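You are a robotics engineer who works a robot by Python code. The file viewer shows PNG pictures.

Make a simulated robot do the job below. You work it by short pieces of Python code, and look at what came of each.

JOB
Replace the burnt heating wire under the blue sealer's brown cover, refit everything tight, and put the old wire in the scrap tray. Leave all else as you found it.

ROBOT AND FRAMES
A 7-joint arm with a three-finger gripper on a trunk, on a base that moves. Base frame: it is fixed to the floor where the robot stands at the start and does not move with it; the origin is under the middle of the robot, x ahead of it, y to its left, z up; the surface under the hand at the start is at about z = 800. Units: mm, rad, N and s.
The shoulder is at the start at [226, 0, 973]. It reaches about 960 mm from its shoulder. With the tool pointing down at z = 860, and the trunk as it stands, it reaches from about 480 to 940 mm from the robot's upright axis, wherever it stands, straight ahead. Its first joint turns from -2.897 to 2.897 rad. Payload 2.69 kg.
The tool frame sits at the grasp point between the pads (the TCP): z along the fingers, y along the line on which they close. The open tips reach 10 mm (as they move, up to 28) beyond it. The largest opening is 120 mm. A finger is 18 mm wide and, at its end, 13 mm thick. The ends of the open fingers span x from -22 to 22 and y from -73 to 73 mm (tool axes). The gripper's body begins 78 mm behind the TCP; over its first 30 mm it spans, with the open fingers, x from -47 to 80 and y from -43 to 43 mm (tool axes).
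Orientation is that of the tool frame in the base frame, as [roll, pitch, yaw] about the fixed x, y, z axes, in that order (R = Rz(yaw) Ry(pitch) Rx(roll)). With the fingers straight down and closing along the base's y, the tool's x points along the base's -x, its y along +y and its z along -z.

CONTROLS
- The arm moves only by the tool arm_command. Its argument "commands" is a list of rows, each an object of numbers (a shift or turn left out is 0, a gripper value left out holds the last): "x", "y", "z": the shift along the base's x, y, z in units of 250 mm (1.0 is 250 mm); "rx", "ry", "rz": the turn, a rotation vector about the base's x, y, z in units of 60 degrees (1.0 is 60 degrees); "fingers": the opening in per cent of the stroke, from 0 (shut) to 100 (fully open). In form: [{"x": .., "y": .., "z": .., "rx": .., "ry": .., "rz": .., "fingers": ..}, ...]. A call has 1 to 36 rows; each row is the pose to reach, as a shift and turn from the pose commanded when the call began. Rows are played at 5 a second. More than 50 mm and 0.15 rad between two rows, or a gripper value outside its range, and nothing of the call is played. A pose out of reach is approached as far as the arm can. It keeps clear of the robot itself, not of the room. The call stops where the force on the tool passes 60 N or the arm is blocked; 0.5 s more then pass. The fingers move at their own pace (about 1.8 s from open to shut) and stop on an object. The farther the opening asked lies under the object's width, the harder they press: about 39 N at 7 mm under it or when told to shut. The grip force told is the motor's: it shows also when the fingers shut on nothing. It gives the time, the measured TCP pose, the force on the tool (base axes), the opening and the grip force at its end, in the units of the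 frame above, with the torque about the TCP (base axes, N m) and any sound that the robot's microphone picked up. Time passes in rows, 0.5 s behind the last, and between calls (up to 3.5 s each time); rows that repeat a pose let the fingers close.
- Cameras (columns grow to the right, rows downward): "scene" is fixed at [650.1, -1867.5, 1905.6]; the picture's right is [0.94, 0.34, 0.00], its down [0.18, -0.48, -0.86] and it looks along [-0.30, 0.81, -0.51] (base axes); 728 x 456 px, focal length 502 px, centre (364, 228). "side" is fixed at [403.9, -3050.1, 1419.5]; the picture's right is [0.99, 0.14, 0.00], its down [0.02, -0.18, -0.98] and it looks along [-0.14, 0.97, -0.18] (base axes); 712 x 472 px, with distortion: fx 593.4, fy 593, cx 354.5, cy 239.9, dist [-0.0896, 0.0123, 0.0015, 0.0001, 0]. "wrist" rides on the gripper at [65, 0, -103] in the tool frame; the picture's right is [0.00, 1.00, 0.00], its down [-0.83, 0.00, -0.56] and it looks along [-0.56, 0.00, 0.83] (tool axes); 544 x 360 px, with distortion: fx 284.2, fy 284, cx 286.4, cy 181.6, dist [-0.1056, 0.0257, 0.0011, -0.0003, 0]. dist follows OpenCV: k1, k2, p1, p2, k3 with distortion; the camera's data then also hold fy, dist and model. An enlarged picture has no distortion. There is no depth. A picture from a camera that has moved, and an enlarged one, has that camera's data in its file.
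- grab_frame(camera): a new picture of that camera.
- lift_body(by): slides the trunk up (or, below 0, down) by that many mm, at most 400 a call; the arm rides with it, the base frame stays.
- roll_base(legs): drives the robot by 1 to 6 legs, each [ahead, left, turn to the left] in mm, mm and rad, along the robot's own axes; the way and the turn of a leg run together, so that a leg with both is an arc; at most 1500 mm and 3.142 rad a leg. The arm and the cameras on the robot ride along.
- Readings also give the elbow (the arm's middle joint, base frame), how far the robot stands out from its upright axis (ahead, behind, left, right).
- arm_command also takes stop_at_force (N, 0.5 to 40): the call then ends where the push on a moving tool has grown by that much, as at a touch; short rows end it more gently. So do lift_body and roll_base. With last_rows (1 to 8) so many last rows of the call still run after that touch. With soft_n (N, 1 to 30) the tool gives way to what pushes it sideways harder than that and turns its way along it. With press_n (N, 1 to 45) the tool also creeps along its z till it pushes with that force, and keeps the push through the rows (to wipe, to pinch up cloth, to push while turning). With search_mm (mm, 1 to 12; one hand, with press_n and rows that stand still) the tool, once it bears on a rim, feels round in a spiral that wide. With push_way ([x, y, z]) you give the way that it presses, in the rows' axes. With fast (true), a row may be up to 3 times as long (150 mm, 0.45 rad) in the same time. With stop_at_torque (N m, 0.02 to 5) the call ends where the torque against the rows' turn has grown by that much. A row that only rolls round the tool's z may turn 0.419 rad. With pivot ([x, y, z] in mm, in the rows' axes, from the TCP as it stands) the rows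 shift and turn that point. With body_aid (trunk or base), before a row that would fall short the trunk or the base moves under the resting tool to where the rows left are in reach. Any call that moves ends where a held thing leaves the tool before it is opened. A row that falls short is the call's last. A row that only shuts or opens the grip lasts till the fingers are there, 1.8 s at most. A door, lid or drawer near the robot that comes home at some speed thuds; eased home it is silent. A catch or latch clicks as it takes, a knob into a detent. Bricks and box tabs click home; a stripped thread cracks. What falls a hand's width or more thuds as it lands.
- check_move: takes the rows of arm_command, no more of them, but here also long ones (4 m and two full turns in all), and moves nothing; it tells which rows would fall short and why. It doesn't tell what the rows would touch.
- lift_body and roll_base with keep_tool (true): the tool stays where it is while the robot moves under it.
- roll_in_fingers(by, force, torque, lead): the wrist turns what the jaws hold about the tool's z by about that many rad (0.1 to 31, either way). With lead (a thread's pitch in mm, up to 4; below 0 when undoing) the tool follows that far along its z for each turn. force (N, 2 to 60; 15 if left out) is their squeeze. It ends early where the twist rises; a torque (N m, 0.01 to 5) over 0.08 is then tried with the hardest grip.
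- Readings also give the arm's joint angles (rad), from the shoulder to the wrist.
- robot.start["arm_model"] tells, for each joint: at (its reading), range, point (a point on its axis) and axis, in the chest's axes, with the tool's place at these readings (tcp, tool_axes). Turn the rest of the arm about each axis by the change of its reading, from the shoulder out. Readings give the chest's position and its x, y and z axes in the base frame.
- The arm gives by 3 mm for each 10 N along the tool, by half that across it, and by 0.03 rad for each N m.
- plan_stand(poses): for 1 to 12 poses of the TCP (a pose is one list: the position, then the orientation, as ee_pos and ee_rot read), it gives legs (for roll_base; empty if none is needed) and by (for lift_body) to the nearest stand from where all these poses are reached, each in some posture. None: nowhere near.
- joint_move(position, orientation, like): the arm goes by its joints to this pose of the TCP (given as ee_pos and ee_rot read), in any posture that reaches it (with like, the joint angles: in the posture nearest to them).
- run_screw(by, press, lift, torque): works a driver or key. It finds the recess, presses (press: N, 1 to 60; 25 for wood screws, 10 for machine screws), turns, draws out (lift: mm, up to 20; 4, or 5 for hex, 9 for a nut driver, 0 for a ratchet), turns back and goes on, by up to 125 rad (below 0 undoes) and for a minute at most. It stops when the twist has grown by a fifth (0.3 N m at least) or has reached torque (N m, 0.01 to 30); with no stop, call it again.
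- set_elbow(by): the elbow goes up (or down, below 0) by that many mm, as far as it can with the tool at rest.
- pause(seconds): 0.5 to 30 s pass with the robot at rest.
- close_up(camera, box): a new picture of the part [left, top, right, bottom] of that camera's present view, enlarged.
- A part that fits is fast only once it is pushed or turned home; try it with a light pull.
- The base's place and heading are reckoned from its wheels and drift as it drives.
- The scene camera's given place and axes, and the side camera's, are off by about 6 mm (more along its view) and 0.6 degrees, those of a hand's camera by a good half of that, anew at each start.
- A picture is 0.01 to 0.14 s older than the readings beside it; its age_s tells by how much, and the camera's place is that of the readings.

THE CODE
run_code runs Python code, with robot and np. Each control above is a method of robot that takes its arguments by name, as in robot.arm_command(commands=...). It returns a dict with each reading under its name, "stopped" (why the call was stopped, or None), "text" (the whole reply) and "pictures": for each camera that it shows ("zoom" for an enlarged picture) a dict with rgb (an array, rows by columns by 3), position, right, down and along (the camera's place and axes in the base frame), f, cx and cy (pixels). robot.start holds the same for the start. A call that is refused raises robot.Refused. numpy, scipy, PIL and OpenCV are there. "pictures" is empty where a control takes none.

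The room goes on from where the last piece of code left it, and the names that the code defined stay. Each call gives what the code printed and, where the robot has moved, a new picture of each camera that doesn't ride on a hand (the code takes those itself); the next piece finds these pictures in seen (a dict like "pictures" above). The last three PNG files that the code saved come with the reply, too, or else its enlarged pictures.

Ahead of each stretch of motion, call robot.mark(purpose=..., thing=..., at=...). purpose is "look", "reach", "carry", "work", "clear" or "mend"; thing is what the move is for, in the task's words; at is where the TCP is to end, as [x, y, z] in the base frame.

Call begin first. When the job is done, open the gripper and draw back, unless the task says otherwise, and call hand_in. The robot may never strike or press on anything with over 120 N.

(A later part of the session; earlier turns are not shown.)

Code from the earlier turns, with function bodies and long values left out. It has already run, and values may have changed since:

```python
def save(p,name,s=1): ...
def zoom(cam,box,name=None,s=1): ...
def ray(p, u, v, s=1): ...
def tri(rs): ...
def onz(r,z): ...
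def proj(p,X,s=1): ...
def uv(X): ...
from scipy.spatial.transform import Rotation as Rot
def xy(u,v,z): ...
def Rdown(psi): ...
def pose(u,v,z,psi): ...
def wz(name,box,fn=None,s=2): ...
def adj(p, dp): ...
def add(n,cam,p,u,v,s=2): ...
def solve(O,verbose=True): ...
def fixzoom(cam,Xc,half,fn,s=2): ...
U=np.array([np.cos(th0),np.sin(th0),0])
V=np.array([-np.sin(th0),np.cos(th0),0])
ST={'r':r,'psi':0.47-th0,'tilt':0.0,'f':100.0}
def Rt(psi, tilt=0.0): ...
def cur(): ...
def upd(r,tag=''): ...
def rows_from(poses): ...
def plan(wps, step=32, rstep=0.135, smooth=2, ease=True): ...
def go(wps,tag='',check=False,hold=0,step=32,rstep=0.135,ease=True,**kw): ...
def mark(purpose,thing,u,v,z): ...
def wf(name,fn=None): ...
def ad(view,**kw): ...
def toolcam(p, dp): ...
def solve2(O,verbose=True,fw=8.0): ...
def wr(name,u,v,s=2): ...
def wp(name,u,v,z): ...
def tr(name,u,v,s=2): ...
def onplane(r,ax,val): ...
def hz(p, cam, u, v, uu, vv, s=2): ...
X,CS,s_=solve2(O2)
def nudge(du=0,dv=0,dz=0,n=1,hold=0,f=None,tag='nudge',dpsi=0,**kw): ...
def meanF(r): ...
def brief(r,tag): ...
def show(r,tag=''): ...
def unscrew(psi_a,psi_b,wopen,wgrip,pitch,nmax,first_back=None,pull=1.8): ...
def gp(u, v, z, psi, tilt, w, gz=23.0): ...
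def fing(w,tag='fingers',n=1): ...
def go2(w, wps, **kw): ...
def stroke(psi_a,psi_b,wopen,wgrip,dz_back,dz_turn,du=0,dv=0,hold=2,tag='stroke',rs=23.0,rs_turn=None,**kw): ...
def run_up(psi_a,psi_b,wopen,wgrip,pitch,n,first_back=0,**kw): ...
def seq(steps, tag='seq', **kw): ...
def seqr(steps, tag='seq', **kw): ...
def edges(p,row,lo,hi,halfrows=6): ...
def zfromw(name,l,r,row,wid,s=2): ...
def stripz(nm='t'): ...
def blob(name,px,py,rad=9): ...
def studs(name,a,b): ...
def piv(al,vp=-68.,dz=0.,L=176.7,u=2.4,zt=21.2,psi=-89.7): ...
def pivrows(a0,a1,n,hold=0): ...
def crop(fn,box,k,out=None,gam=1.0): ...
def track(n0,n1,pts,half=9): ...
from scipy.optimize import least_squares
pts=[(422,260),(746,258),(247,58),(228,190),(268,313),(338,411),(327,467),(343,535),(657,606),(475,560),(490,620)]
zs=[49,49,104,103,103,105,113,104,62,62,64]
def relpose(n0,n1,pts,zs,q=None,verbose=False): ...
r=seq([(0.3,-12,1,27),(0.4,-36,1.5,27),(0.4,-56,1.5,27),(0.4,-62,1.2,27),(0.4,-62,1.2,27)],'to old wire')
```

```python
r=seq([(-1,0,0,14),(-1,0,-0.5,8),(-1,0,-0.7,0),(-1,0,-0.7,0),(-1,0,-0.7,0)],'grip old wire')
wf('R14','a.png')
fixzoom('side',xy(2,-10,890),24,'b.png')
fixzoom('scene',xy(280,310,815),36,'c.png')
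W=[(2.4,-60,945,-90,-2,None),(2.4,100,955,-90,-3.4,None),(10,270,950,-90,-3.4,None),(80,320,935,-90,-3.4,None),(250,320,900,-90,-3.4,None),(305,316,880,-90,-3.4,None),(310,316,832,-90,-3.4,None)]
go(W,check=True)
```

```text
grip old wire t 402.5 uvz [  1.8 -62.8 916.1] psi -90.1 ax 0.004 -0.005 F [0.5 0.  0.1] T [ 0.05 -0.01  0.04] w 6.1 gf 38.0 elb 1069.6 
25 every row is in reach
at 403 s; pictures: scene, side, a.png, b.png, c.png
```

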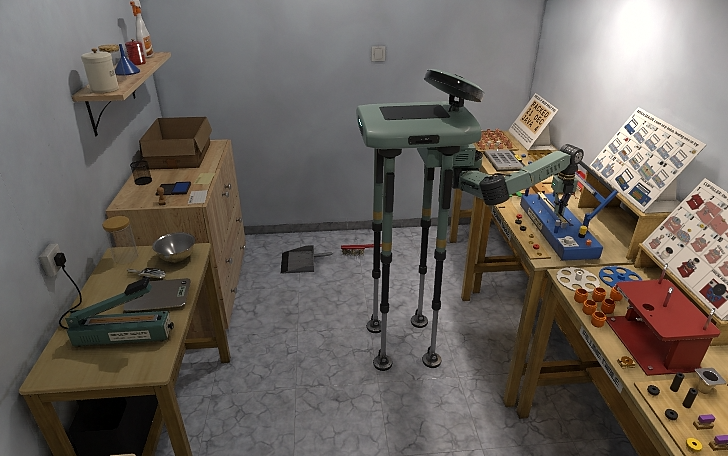

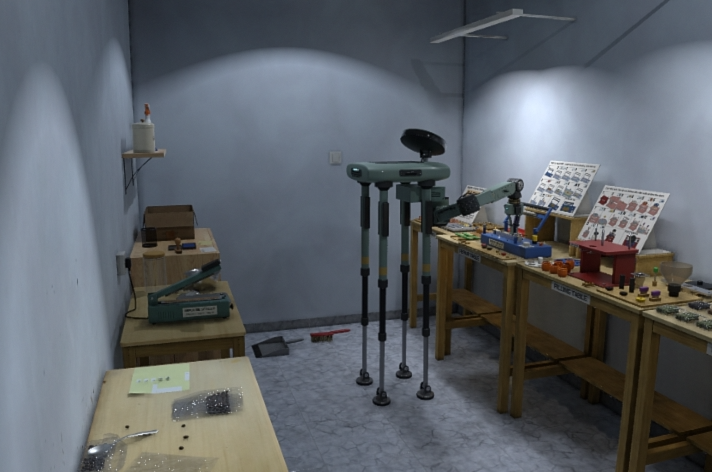

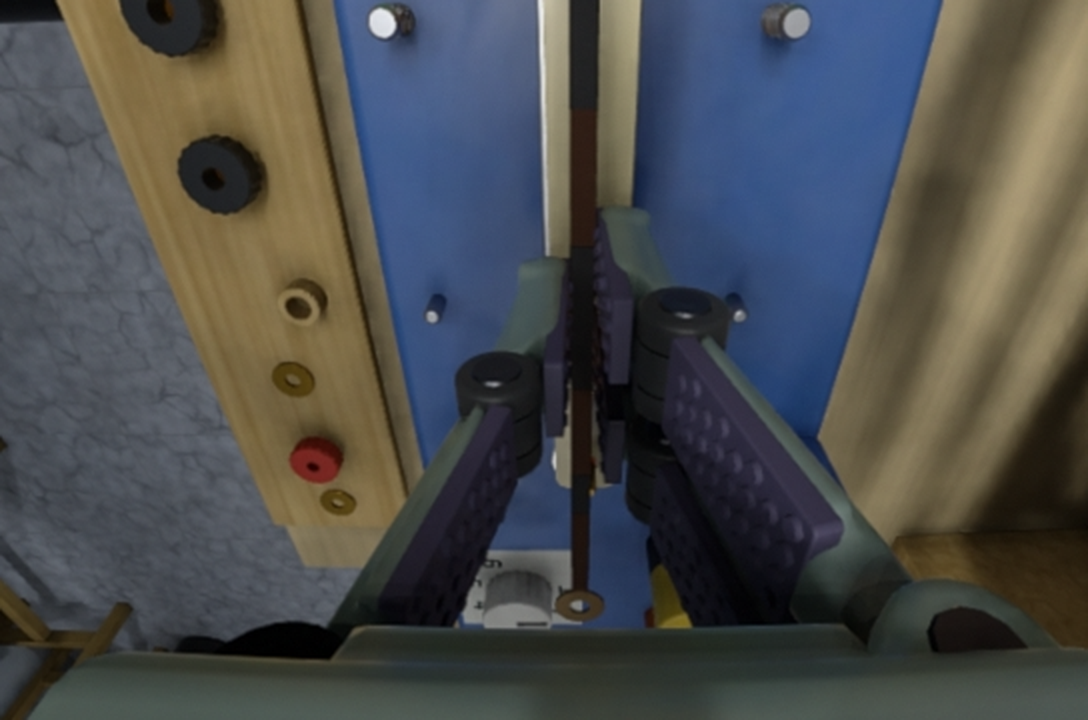

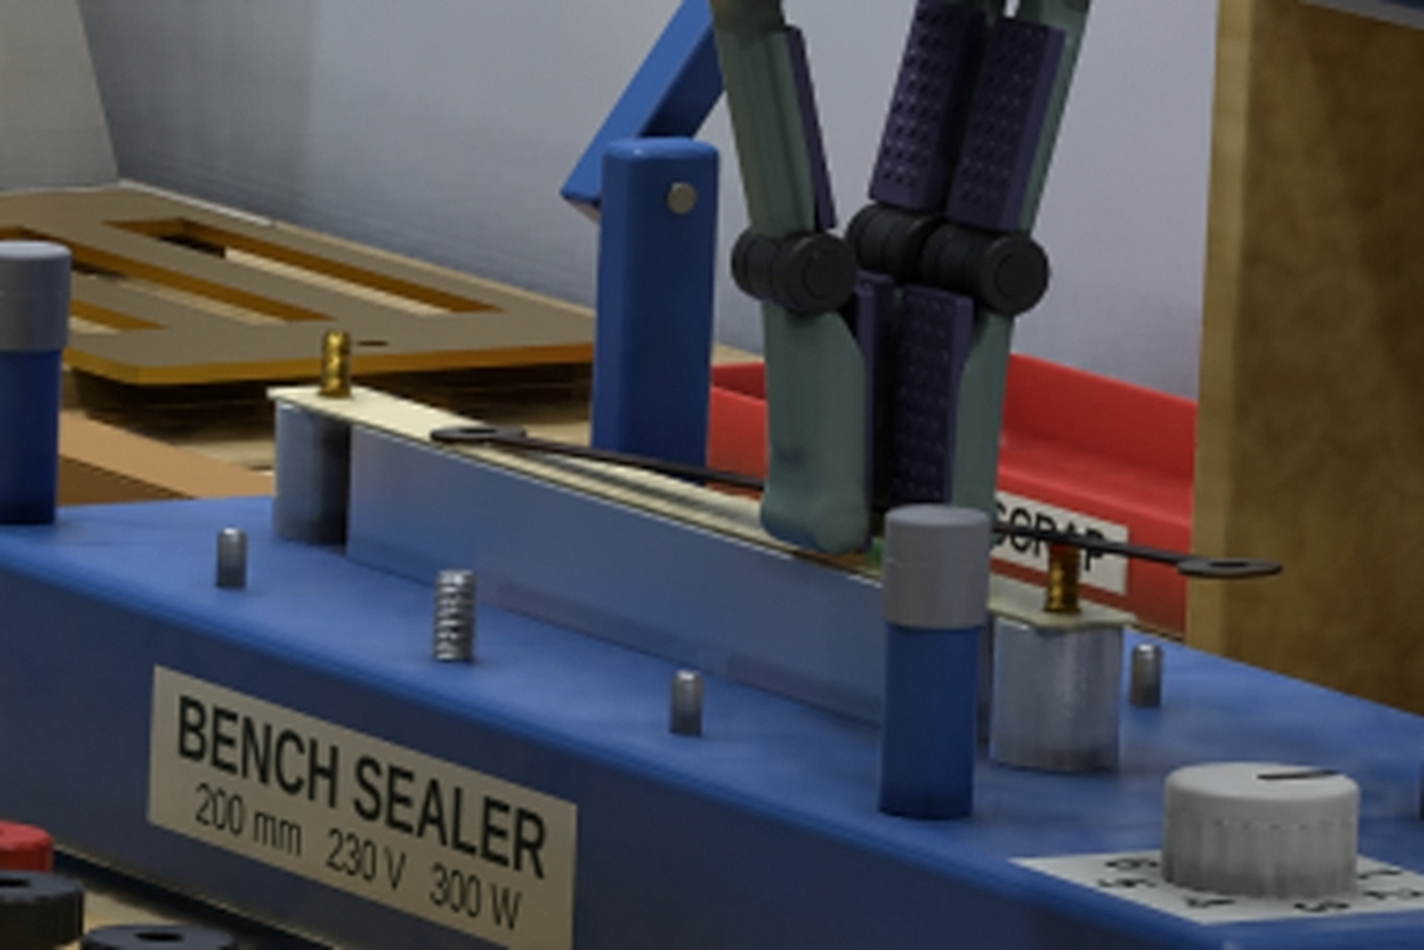

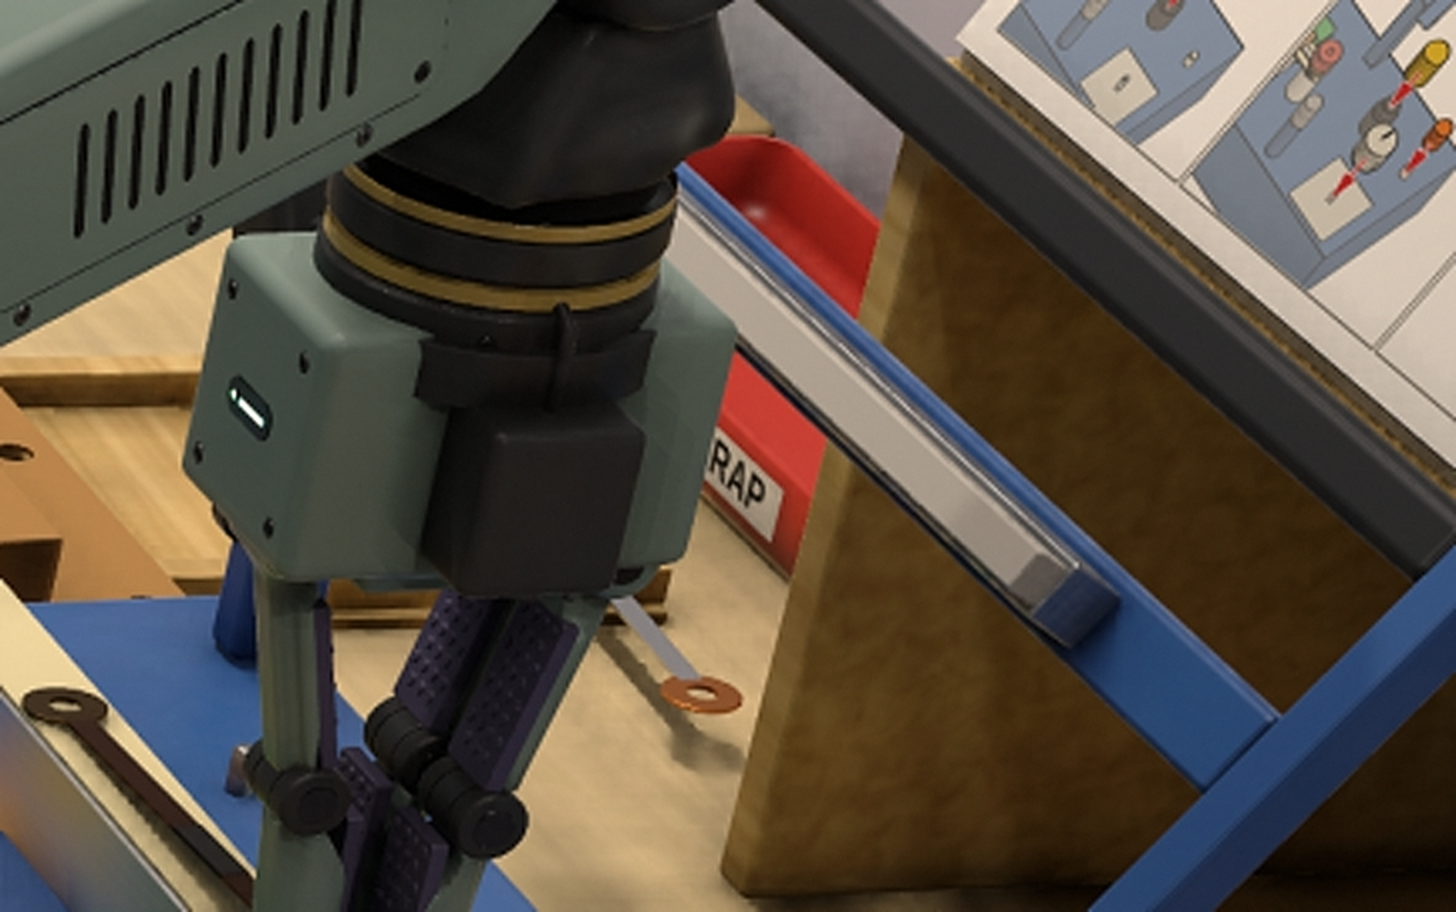

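```python
mark('carry','old wire to the scrap tray',310,312,832)
W=[(1.8,-61,932,-90,-0.5,None),(2,-40,950,-90,-2,None),(2.4,100,955,-90,-3.4,None),(8,250,955,-90,-3.4,None),(25,305,950,-91,-3.4,None),(60,320,945,-92,-3.4,None)]
r=go(W,'carry old wire',step=36)
print(r['text'][-620:]);print('elbow uv',uv(np.array(r['elbow'])))
wf('R15','a.png')
fixzoom('scene',xy(150,250,950),70,'c.png')
```

```text
carry old wire t 405.7 uvz [ 59.7 321.4 944.4] psi -92.3 ax 0.001 0.061 F [ 0.8 -0.2 -0.5] T [-0.05  0.03  0.03] w 6.1 gf 38.0 elb 1111.6 
clock: 405.7
ee_pos: [688.2, 477.4, 944.4]
ee_rot: [-3.14, -0.061, 1.968]
contact_force: [0.8, 0.1, -0.5]
ft_torque: [-0.06, 0.01, 0.03]
gripper_width: 6.1
gripper_force: 38.0
joint angles: [0.745, 1.967, -1.265, 1.899, -1.077, 1.649, -0.248]
elbow: [715.1, 108.5, 1111.6]
joints allow a turn about the tool's z of: [3.316, -2.793]
trunk travel left (down, up): [-543.0, 70.0]
robot x, y, heading: [194.6, 62.8, 0.47]
stands out: [677.0, 306.0, 306.0, 306.0]
chest position: [302.9, 120.9, 965.0]
chest axes: [[0.8915, 0.4529, 0.0], [-0.4529, 0.8915, 0.0001], [0.0, 0.0, 1.0]]
elbow uv [ -72.25  -24.16 1111.6 ]
at 406 s; pictures: scene, side, a.png, c.png
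```

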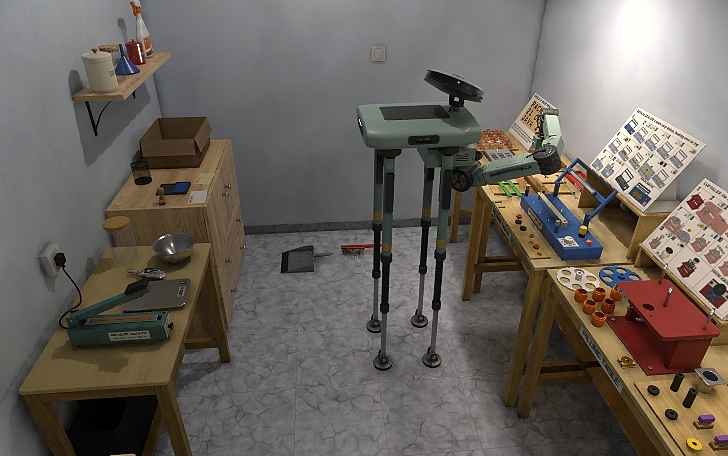

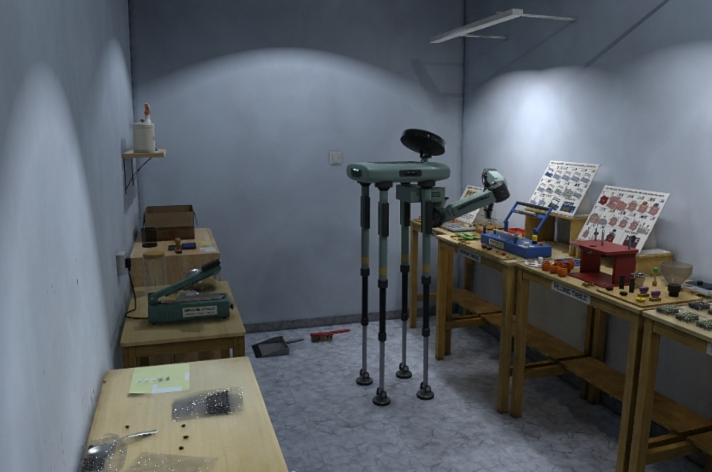

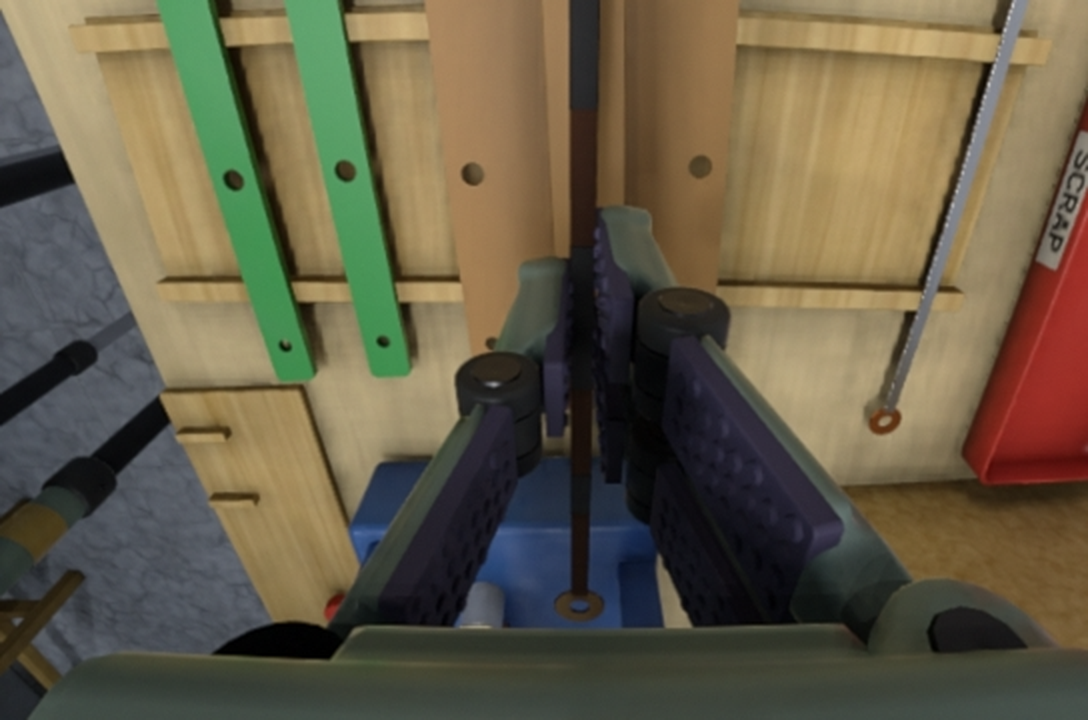

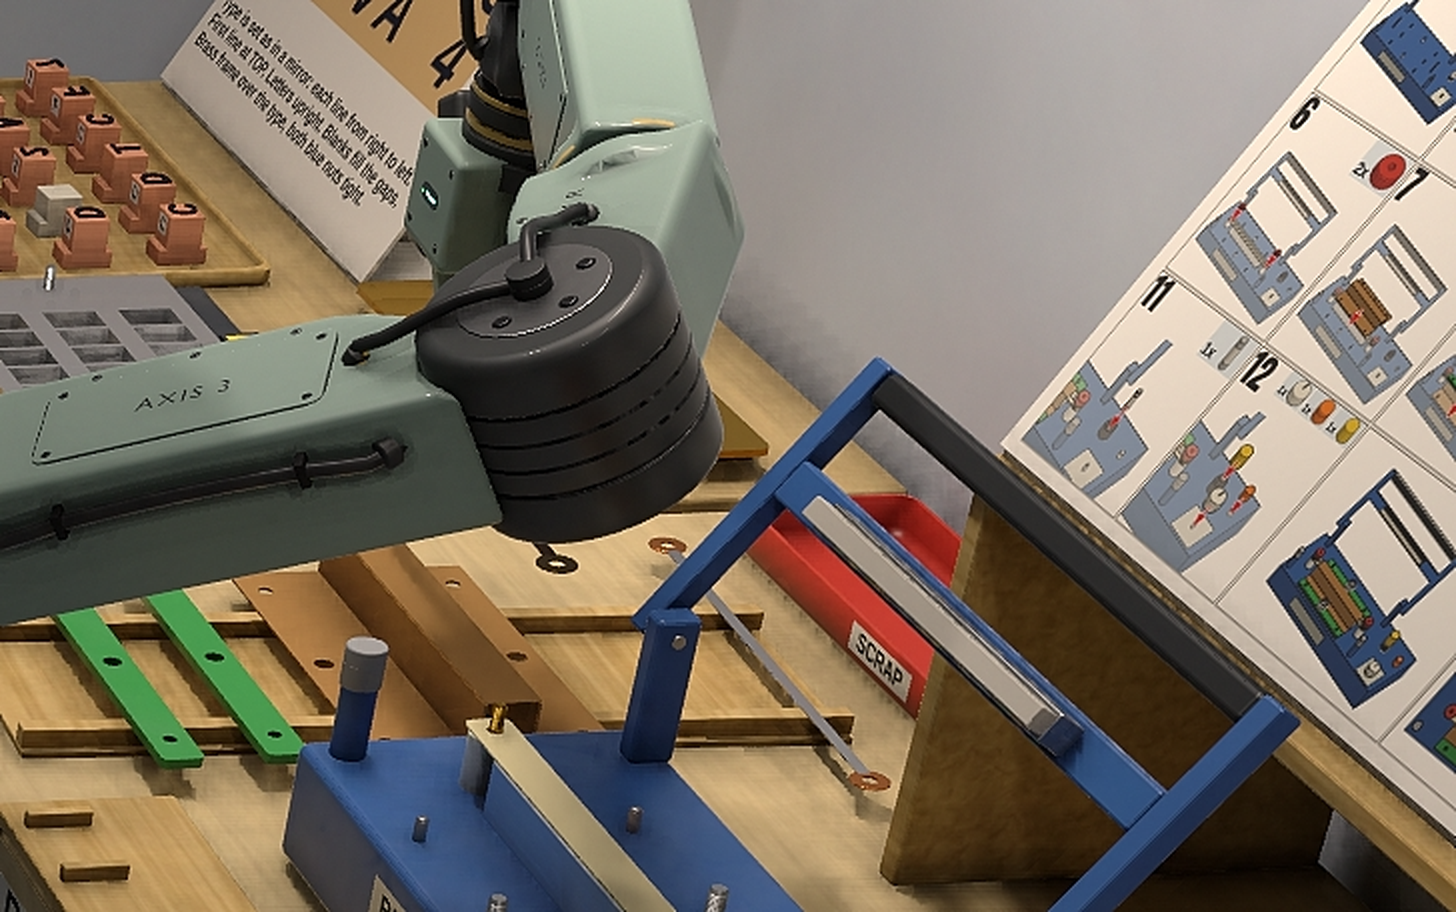

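```python
am=robot.start['arm_model'];print(am)
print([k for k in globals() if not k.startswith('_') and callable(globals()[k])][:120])
print(ST['r'].keys())
```

```text
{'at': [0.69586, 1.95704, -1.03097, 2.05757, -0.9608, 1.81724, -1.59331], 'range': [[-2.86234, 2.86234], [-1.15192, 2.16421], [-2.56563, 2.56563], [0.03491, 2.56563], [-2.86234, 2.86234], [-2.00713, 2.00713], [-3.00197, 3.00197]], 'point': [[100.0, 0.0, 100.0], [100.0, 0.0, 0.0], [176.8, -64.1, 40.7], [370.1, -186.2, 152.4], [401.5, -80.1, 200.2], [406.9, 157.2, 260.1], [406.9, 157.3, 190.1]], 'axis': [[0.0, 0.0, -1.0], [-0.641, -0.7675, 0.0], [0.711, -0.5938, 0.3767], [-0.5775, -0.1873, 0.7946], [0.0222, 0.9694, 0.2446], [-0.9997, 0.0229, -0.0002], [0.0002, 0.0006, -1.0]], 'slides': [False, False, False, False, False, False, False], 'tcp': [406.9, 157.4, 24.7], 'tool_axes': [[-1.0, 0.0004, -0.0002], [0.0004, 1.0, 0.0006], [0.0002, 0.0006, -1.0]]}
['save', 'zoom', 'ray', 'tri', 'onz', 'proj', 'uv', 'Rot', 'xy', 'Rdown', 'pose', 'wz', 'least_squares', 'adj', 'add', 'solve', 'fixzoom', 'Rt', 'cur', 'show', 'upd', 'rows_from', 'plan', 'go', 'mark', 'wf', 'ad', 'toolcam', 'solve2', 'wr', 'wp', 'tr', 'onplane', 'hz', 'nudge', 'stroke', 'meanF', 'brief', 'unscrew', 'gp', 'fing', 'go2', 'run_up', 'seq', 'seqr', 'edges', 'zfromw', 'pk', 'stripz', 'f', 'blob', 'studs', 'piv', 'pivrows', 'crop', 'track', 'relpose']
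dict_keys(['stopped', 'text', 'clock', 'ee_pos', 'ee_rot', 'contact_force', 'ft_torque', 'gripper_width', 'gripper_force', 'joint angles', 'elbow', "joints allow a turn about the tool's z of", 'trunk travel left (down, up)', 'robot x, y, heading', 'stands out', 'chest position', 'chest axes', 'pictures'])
at 406 s; pictures: none, as the robot has not moved
```

```python
AP=np.array(am['point']);AX=np.array(am['axis']);AX/=np.linalg.norm(AX,axis=1)[:,None];Q0=np.array(am['at']);QR=np.array(am['range'])
def fk(q,r=None):
    r=r or ST['r'];Cp=np.array(r['chest position']);Ca=np.array(r['chest axes']).T
    R=np.eye(3);t=np.zeros(3);P=[];A=[]
    for i in range(7):
        p=R@AP[i]+t;a=R@AX[i];P.append(p);A.append(a)
        Ri=Rot.from_rotvec(a*(q[i]-Q0[i])).as_matrix();R=Ri@R;t=Ri@(t-p)+p
    tcp=R@np.array(am['tcp'])+t;T=R@np.array(am['tool_axes']).T
    return Cp+Ca@tcp,Ca@T,np.array([Cp+Ca@p for p in P]),np.array([Ca@a for a in A])
q=np.array(ST['r']['joint angles']);t,T,P,A=fk(q)
print(t,cur()[0]);print(np.round([uv(p) for p in P]))
def ik(u,v,z,psi,tilt,qs,ez):
    X=xy(u,v,z);R=Rt(np.radians(psi),np.radians(tilt))
    def res(q):
        t,T,P,A=fk(q);return np.r_[t-X,300*(Rot.from_matrix(T)*R.inv()).as_rotvec(),0.05*(P[3][2]-ez)]
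    s=least_squares(res,np.clip(qs,QR[:,0]+.02,QR[:,1]-.02),bounds=(QR[:,0]+.01,QR[:,1]-.01));t,T,P,A=fk(s.x)
    return s.x,np.array([uv(p) for p in P]),np.linalg.norm(s.fun[:6])
for tgt in ((60,321,944,-92,-3.4),(310,312,832,-93,-3.4),(226,321,833,-93,0),(2.4,-0.5,912,-90,0)):
    for ez in (1040,1110,1160,1220,1280):
        qq,PP,e=ik(*tgt,q,ez);print(tgt[:3],ez,np.round(qq,2),'elb',np.round(PP[3]),'w',np.round(PP[5]),round(e,2))
zs_=fixzoom('scene',xy(150,250,950),70,'c.png');zd_=fixzoom('side',xy(170,150,980),50,'b.png')
```

```text
[689.3  478.14 944.75] [688.2 477.4 944.4]
[[-340.  165. 1065.]
 [-340.  165.  965.]
 [-265.  100. 1007.]
 [ -70.  -24. 1114.]
 [  -8.   74. 1146.]
 [  61.  307. 1180.]
 [  61.  311. 1110.]]
(60, 321, 944) 1040 [ 0.65  1.74 -1.11  1.9  -1.24  1.88 -0.15] elb [ -35.  -13. 1040.] w [  60.  307. 1179.] 0.0
(60, 321, 944) 1110 [ 0.74  1.96 -1.26  1.9  -1.09  1.66 -0.24] elb [ -68.  -24. 1110.] w [  60.  307. 1179.] 0.0
(60, 321, 944) 1160 [ 0.79  2.12 -1.36  1.9  -0.96  1.51 -0.33] elb [ -97.  -19. 1160.] w [  60.  307. 1179.] 0.0
(60, 321, 944) 1220 [ 0.8   2.15 -1.38  1.9  -0.94  1.49 -0.35] elb [-103.  -16. 1169.] w [  59.  307. 1179.] 0.01
(60, 321, 944) 1280 [ 0.8   2.15 -1.38  1.9  -0.94  1.49 -0.35] elb [-103.  -16. 1169.] w [  59.  307. 1179.] 0.03
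(310, 312, 832) 1040 [ 0.32  1.79 -1.66  0.96 -1.3   1.58 -0.84] elb [   7.  100. 1040.] w [ 309.  298. 1067.] 0.0
(310, 312, 832) 1110 [ 0.21  2.04 -2.23  0.96 -0.75  1.35 -0.98] elb [ -10.  134. 1110.] w [ 309.  298. 1067.] 0.0
(310, 312, 832) 1160 [ 0.09  2.14 -2.56  0.96 -0.45  1.27 -1.1 ] elb [ -21.  165. 1134.] w [ 309.  298. 1067.] 0.1
(310, 312, 832) 1220 [ 0.09  2.14 -2.56  0.97 -0.45  1.27 -1.1 ] elb [ -21.  165. 1134.] w [ 309.  298. 1067.] 0.32
(310, 312, 832) 1280 [ 0.09  2.14 -2.56  0.97 -0.45  1.27 -1.1 ] elb [ -21.  165. 1135.] w [ 309.  298. 1067.] 0.53
(226, 321, 833) 1040 [ 0.48  1.78 -1.55  1.4  -1.37  1.63 -0.55] elb [  -7.   46. 1040.] w [ 226.  321. 1068.] 0.0
(226, 321, 833) 1110 [ 0.45  2.01 -1.84  1.4  -1.09  1.41 -0.63] elb [ -25.   64. 1110.] w [ 226.  321. 1068.] 0.0
(226, 321, 833) 1160 [ 0.38  2.15 -2.05  1.4  -0.88  1.28 -0.72] elb [ -39.   88. 1150.] w [ 226.  321. 1068.] 0.0
(226, 321, 833) 1220 [ 0.38  2.15 -2.05  1.4  -0.88  1.28 -0.72] elb [ -39.   88. 1150.] w [ 226.  321. 1068.] 0.03
(226, 321, 833) 1280 [ 0.38  2.15 -2.05  1.4  -0.88  1.28 -0.72] elb [ -39.   88. 1150.] w [ 226.  321. 1068.] 0.05
(2.4, -0.5, 912) 1040 [ 1.55  1.74 -1.15  2.09 -1.2   1.84 -0.91] elb [-290. -185. 1040.] w [   2.   -1. 1147.] 0.0
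(2.4, -0.5, 912) 1110 [ 1.64  1.96 -1.26  2.09 -1.09  1.63 -1.01] elb [-317. -166. 1110.] w [   2.   -1. 1147.] 0.0
(2.4, -0.5, 912) 1160 [ 1.69  2.12 -1.34  2.09 -0.98  1.48 -1.09] elb [-331. -140. 1160.] w [   2.   -1. 1147.] 0.0
(2.4, -0.5, 912) 1220 [ 1.7   2.15 -1.35  2.09 -0.96  1.45 -1.11] elb [-333. -133. 1170.] w [   2.   -1. 1147.] 0.01
(2.4, -0.5, 912) 1280 [ 1.7   2.15 -1.35  2.09 -0.96  1.45 -1.11] elb [-333. -133. 1170.] w [   2.   -1. 1147.] 0.03
at 406 s; pictures: c.png, b.png
```

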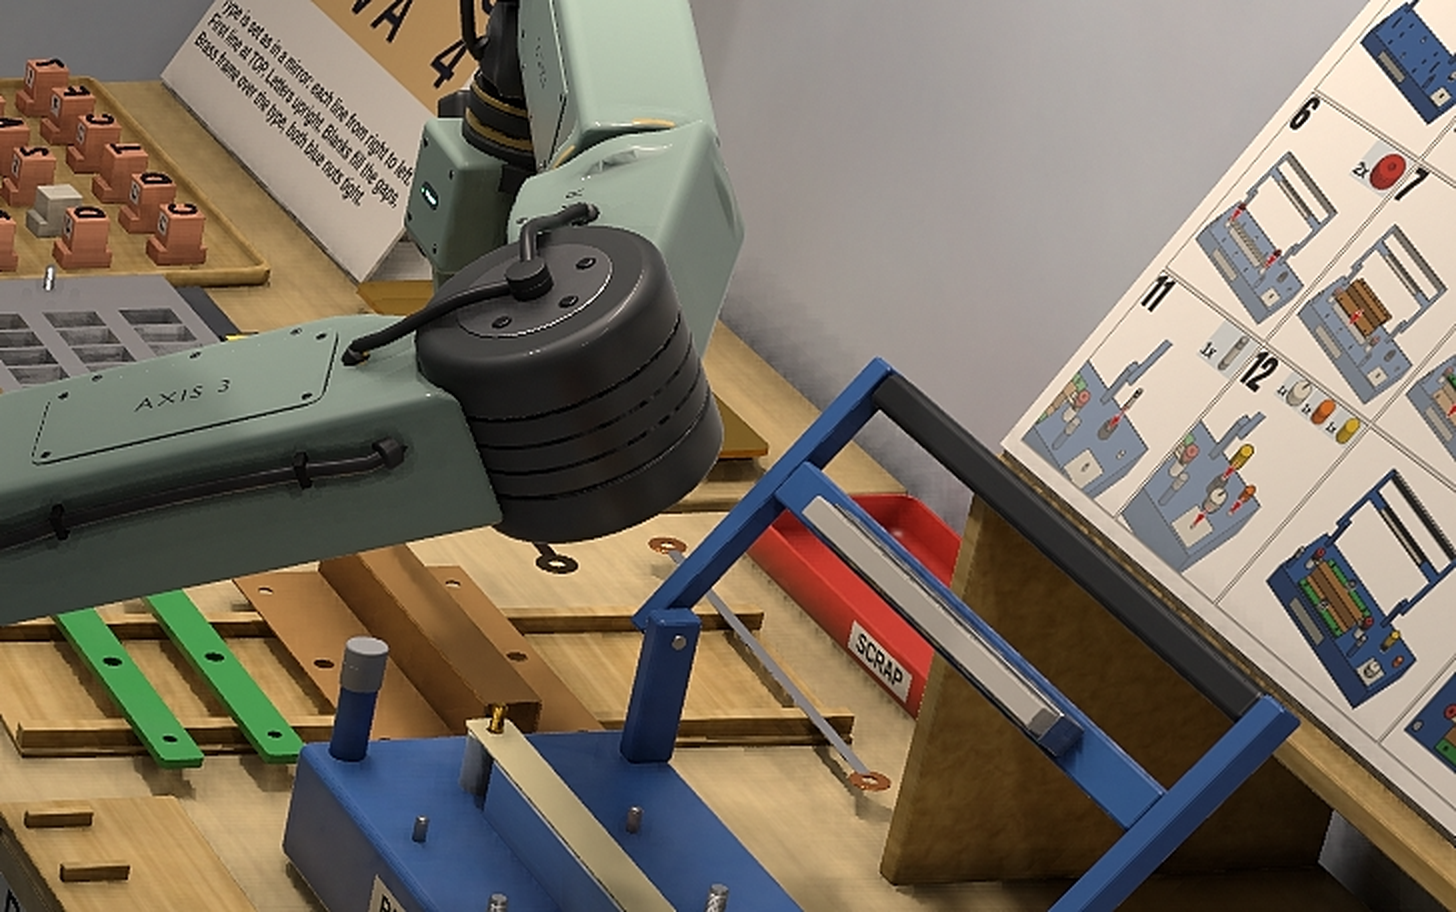

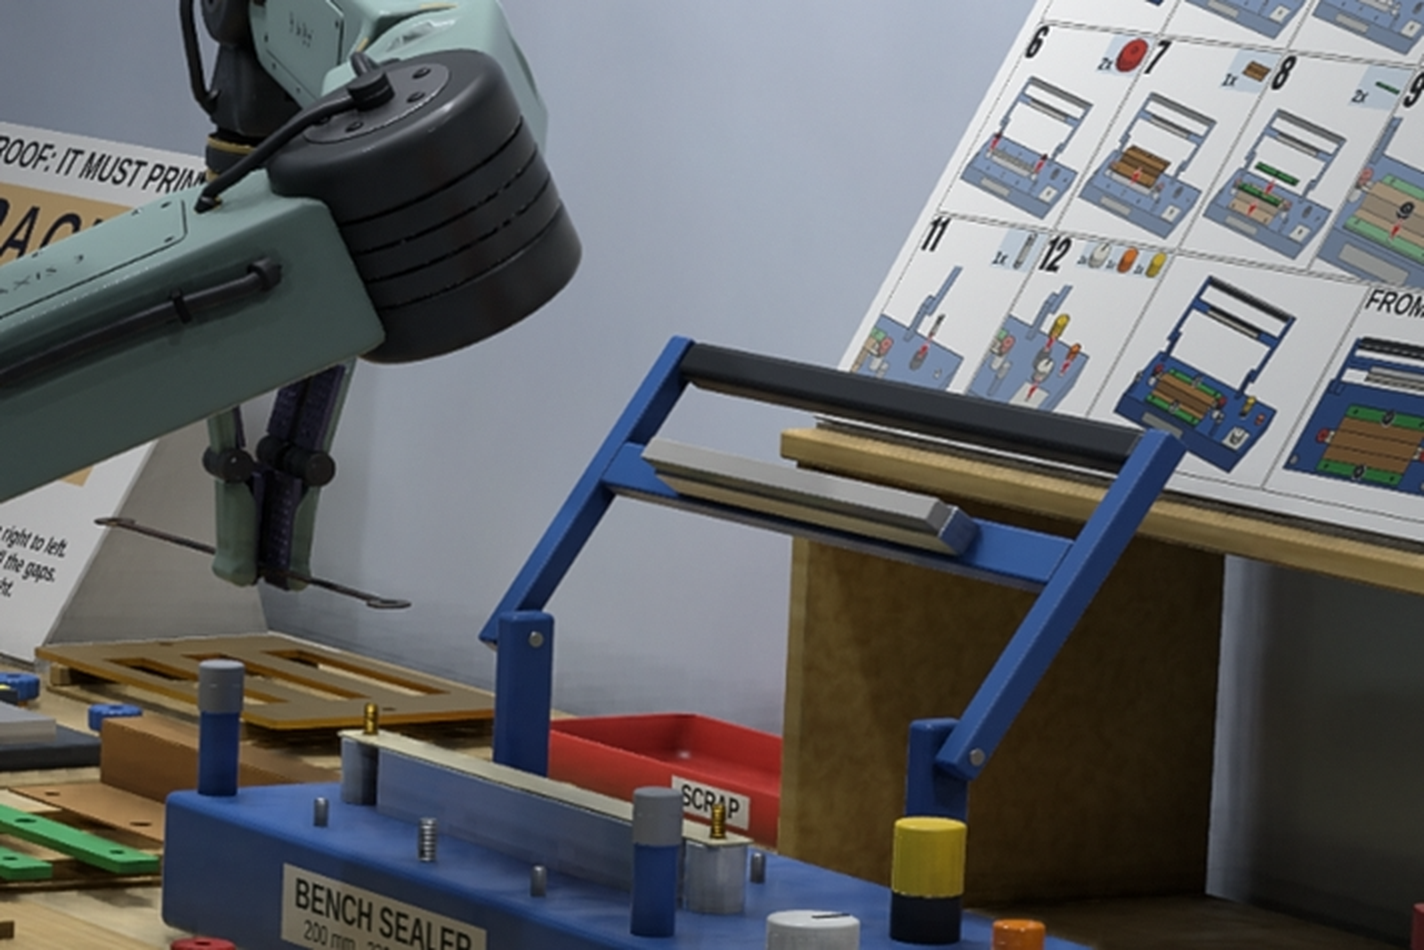

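```python
def rayuv(P,cam,px,py):
    o,d=ray(adj(P,CS[cam]),px,py,2);return uv(o),np.array([d@U,d@V,d[2]])
for nm,(a_,b_) in dict(top=((880,360),(682,339)),rtop=((1275,700),(1163,432)),bar=((815,497),(657,439)),board=((1001,443),(812,418)),shelf=((975,490),(783,432))).items():
    r1=rayuv(zs_,'scene',*a_);r2=rayuv(zd_,'side',*b_)
    print(nm,'tri',np.round(tri([r1,r2])[0] if isinstance(tri([r1,r2]),tuple) else tri([r1,r2]),0),'v=160',np.round(onplane(r1,1,160)),np.round(onplane(r2,1,160)))
print('tray',wp('R15',985,483,830),wp('R15',968,455,802),wp('R15',1088,478,830),wp('R15',1045,300,830),'eye',wp('R15',884,420,813))
for p in ((900,497),(962,543),(925,700),(752,520)): print(p,np.round(onplane(rayuv(zs_,'scene',*p),2,830)))
```

```text
top tri [ 158.  161. 1035.] v=160 [ 156.  160. 1036.] [ 159.  160. 1035.]
rtop tri [ 160. -157. 1036.] v=160 [377. 160. 865.] [388. 160. 988.]
bar tri [ 106.   94. 1004.] v=160 [141. 160. 973.] [149. 160. 994.]
board tri [ 210.  144. 1003.] v=160 [219. 160. 995.] [ 221.  160. 1000.]
shelf tri [ 174.  102. 1003.] v=160 [213. 160. 973.] [208. 160. 995.]
tray [279.05 165.83 830.  ] [287.09 162.34 802.  ] [342.25 165.38 830.  ] [270.22 275.94 830.  ] eye [219.56 199.1  813.  ]
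(900, 497) [350. 452. 830.]
(962, 543) [356. 398. 830.]
(925, 700) [262. 239. 830.]
(752, 520) [266. 433. 830.]
at 406 s; pictures: none, as the robot has not moved
```

```python
r=upd(robot.lift_body(by=65),'trunk up')
W=[(150,322,985,-91.5,-3.4,None),(260,315,935,-91,-3.4,None),(308,306,895,-90.5,-3.4,None)]
go(W,check=True)
r=go(W,'over tray',step=36)
print(r['joint angles'],uv(np.array(r['elbow'])),r['chest position'])
wf('R16','a.png')
zs_=fixzoom('scene',xy(280,300,860),40,'c.png');zd_=fixzoom('side',xy(200,220,980),50,'b.png')
```

```text
trunk up t 407.1 uvz [  59.5  320.7 1008.5] psi -92.3 ax 0.003 0.061 F [-0.5 -0.1  0.7] T [ 0.05 -0.02 -0.01] w 6.1 gf 37.6 elb 1178.5 
11 every row is in reach
over tray t 409.6 uvz [308.4 306.4 896.1] psi -90.2 ax -0.004 0.059 F [ 0.6 -0.7 -0.8] T [ 0.02 -0.01  0.02] w 6.1 gf 37.8 elb 1097.1 
[0.328, 1.751, -1.592, 0.969, -1.363, 1.621, -0.888] [   8.17   94.88 1097.1 ] [303.8, 119.2, 1031.1]
at 410 s; pictures: scene, side, a.png, c.png, b.png
```

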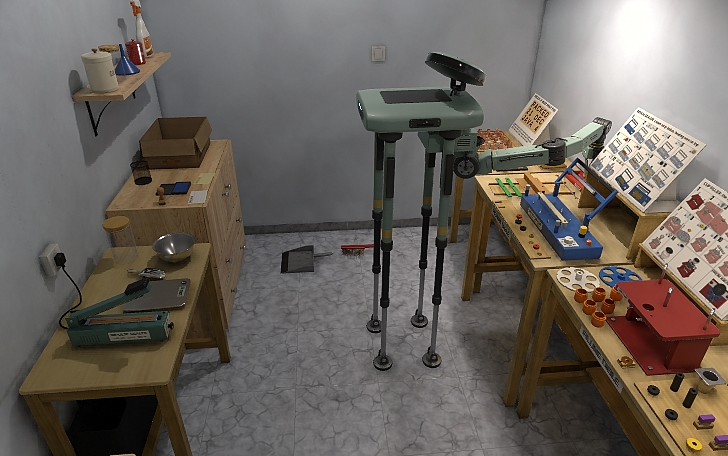

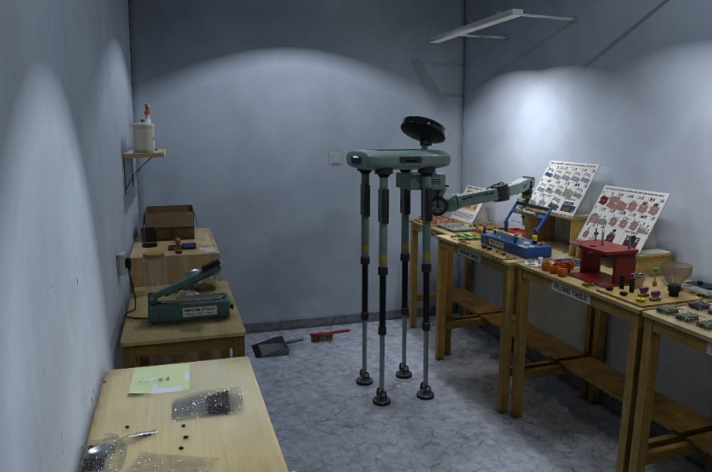

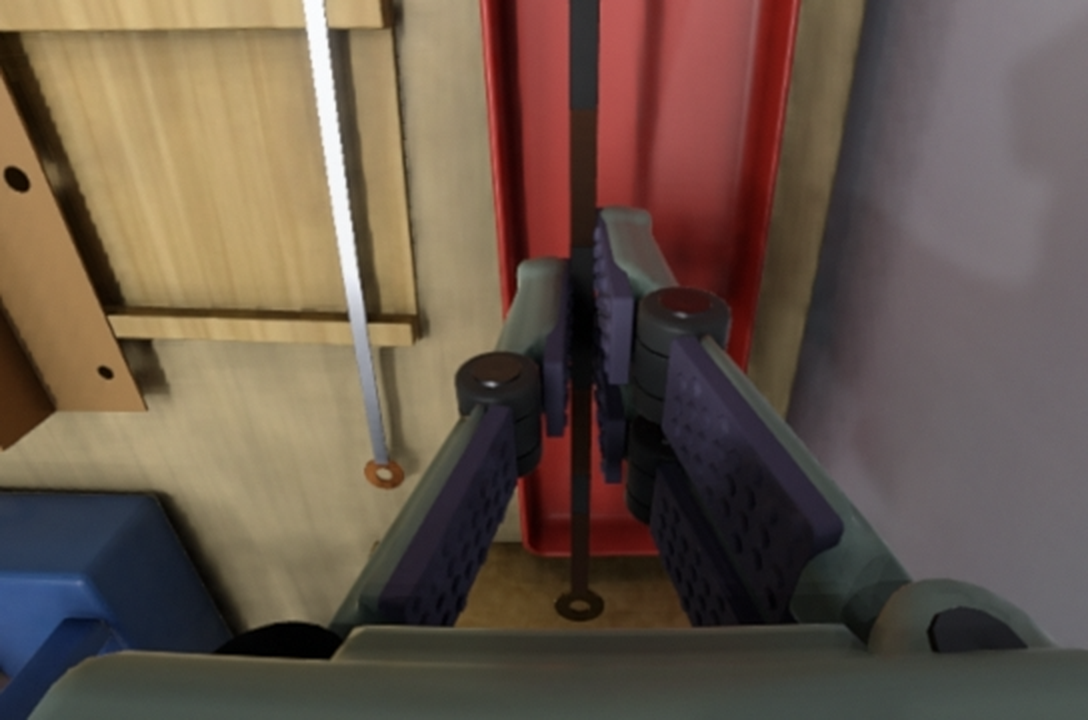

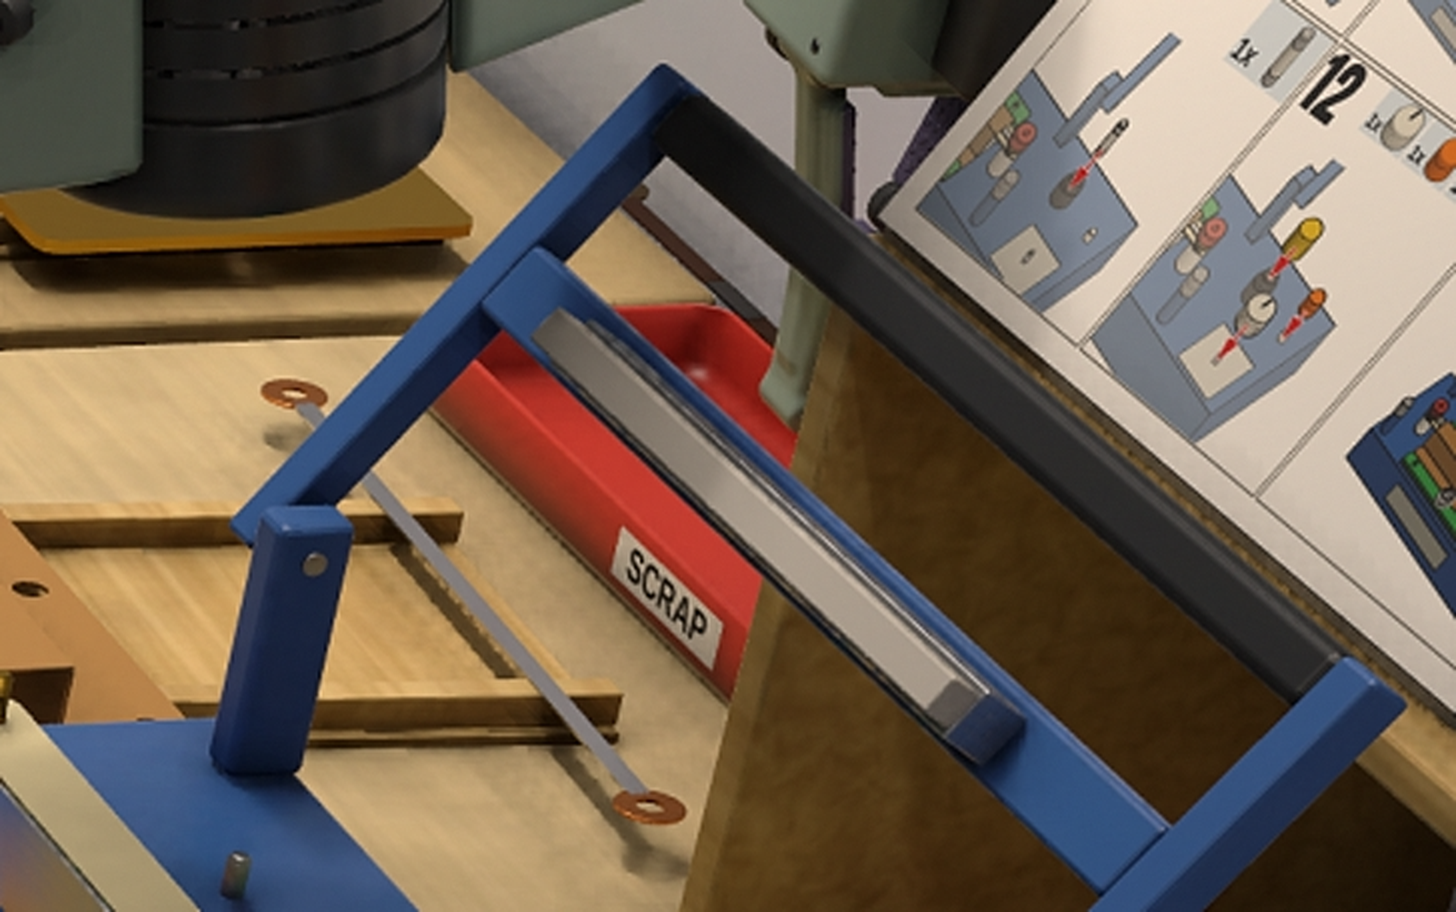

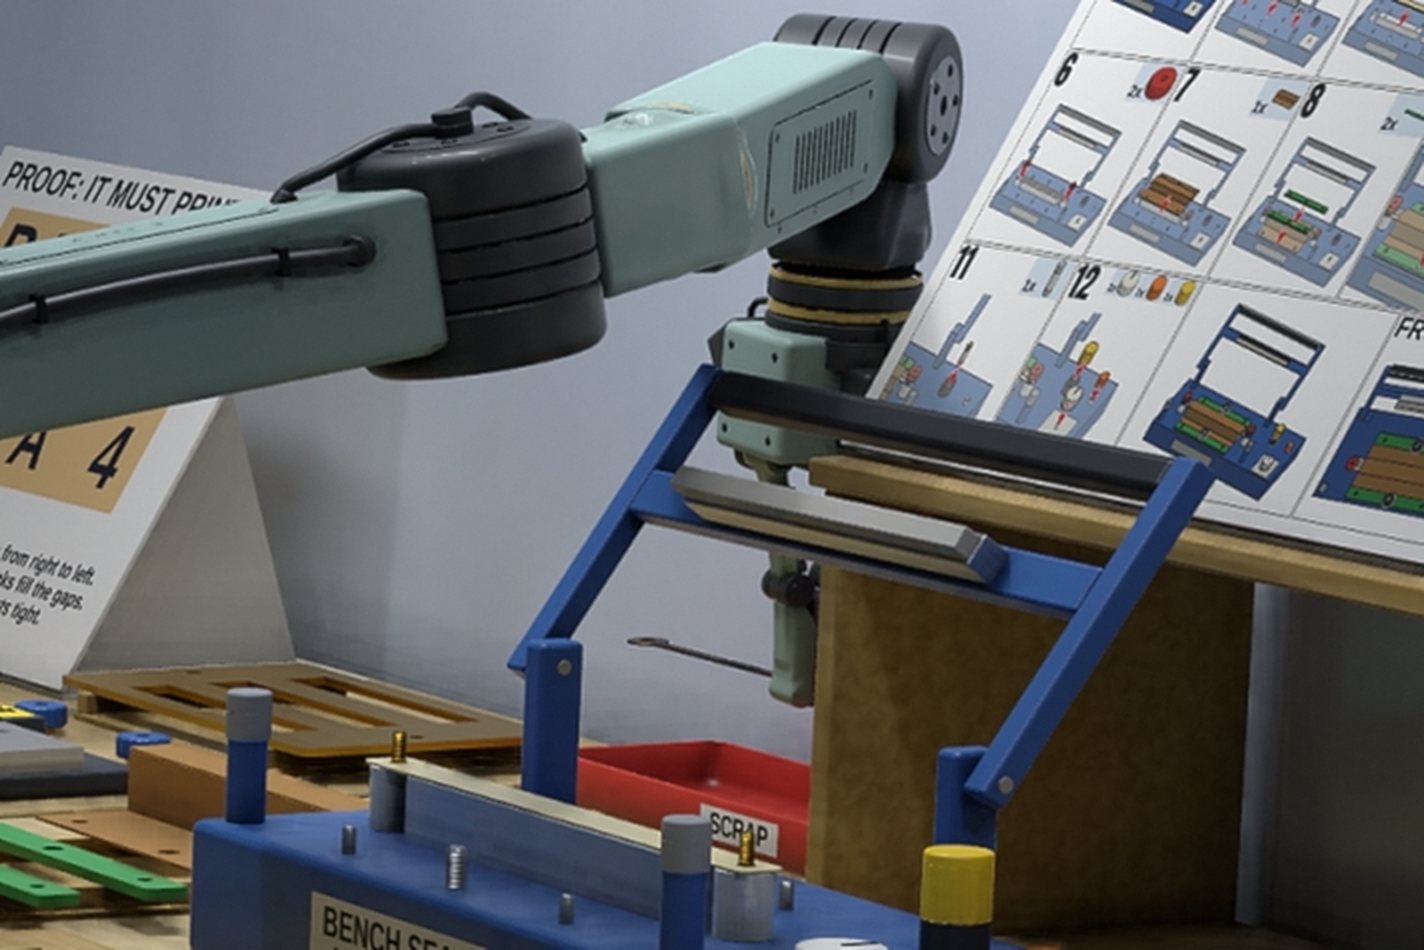

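```python
for nm,p,z in (('frontrim',(484,20),830),('frontrim',(500,300),830),('frontrim',(522,520),830),('rearrim',(798,20),830),('rearrim',(752,350),830),('end',(600,555),830),('endfloor',(610,515),803),('frontfloor',(520,100),803),('rearfloor',(745,150),803),('tableedge',(855,50),800),('tableedge',(790,410),800),('neweye',(384,474),813),('newrib',(316,10),813),('newrib',(340,205),813),('oldeye',(580,604),875)):
    print(nm,np.round(wp('R16',*p,z),1))
for p in ((700,306),(620,306),(730,312)): print(p,np.round(onplane(rayuv(zs_,'scene',*p),2,830)))
print('old eye scene',np.round(onplane(rayuv(zs_,'scene',635,192),0,308)),np.round(onplane(rayuv(zd_,'side',648,641),0,308)))
print('new eyes',np.round(onplane(rayuv(zs_,'scene',294,393),2,813),1),np.round(onplane(rayuv(zs_,'scene',649,806),2,813),1))
r=upd(robot.set_elbow(by=95),'elbow up');print(r['joint angles'],uv(np.array(r['elbow'])))
```

```text
frontrim [282.5 369.6 830. ]
frontrim [282.2 287.  830. ]
frontrim [284.7 185.3 830. ]
rearrim [367.4 370.7 830. ]
rearrim [369.3 268.2 830. ]
end [318.5 163.5 830. ]
endfloor [324.4 161.  803. ]
frontfloor [289.  346.6 803. ]
rearfloor [365.  331.2 803. ]
tableedge [398.3 363.9 800. ]
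tableedge [402.2 221.3 800. ]
neweye [222.2 195.3 813. ]
newrib [230.1 374.4 813. ]
newrib [227.  315.1 813. ]
oldeye [309.  189.8 875. ]
(700, 306) [350. 454. 830.]
(620, 306) [328. 456. 830.]
(730, 312) [357. 449. 830.]
old eye scene [308. 427. 878.] [308. 434. 876.]
new eyes [231.3 443.5 813. ] [219.5 196.7 813. ]
elbow up t 411.2 uvz [308.3 307.  896.5] psi -90.2 ax -0.001 0.063 F [-0.6 -0.3 -1. ] T [-0.03 -0.02  0.01] w 6.1 gf 38.2 elb 1184.4 
[0.183, 2.08, -2.337, 0.967, -0.646, 1.321, -1.079] [ -17.06  141.01 1184.4 ]
at 411 s; pictures: scene, side
```

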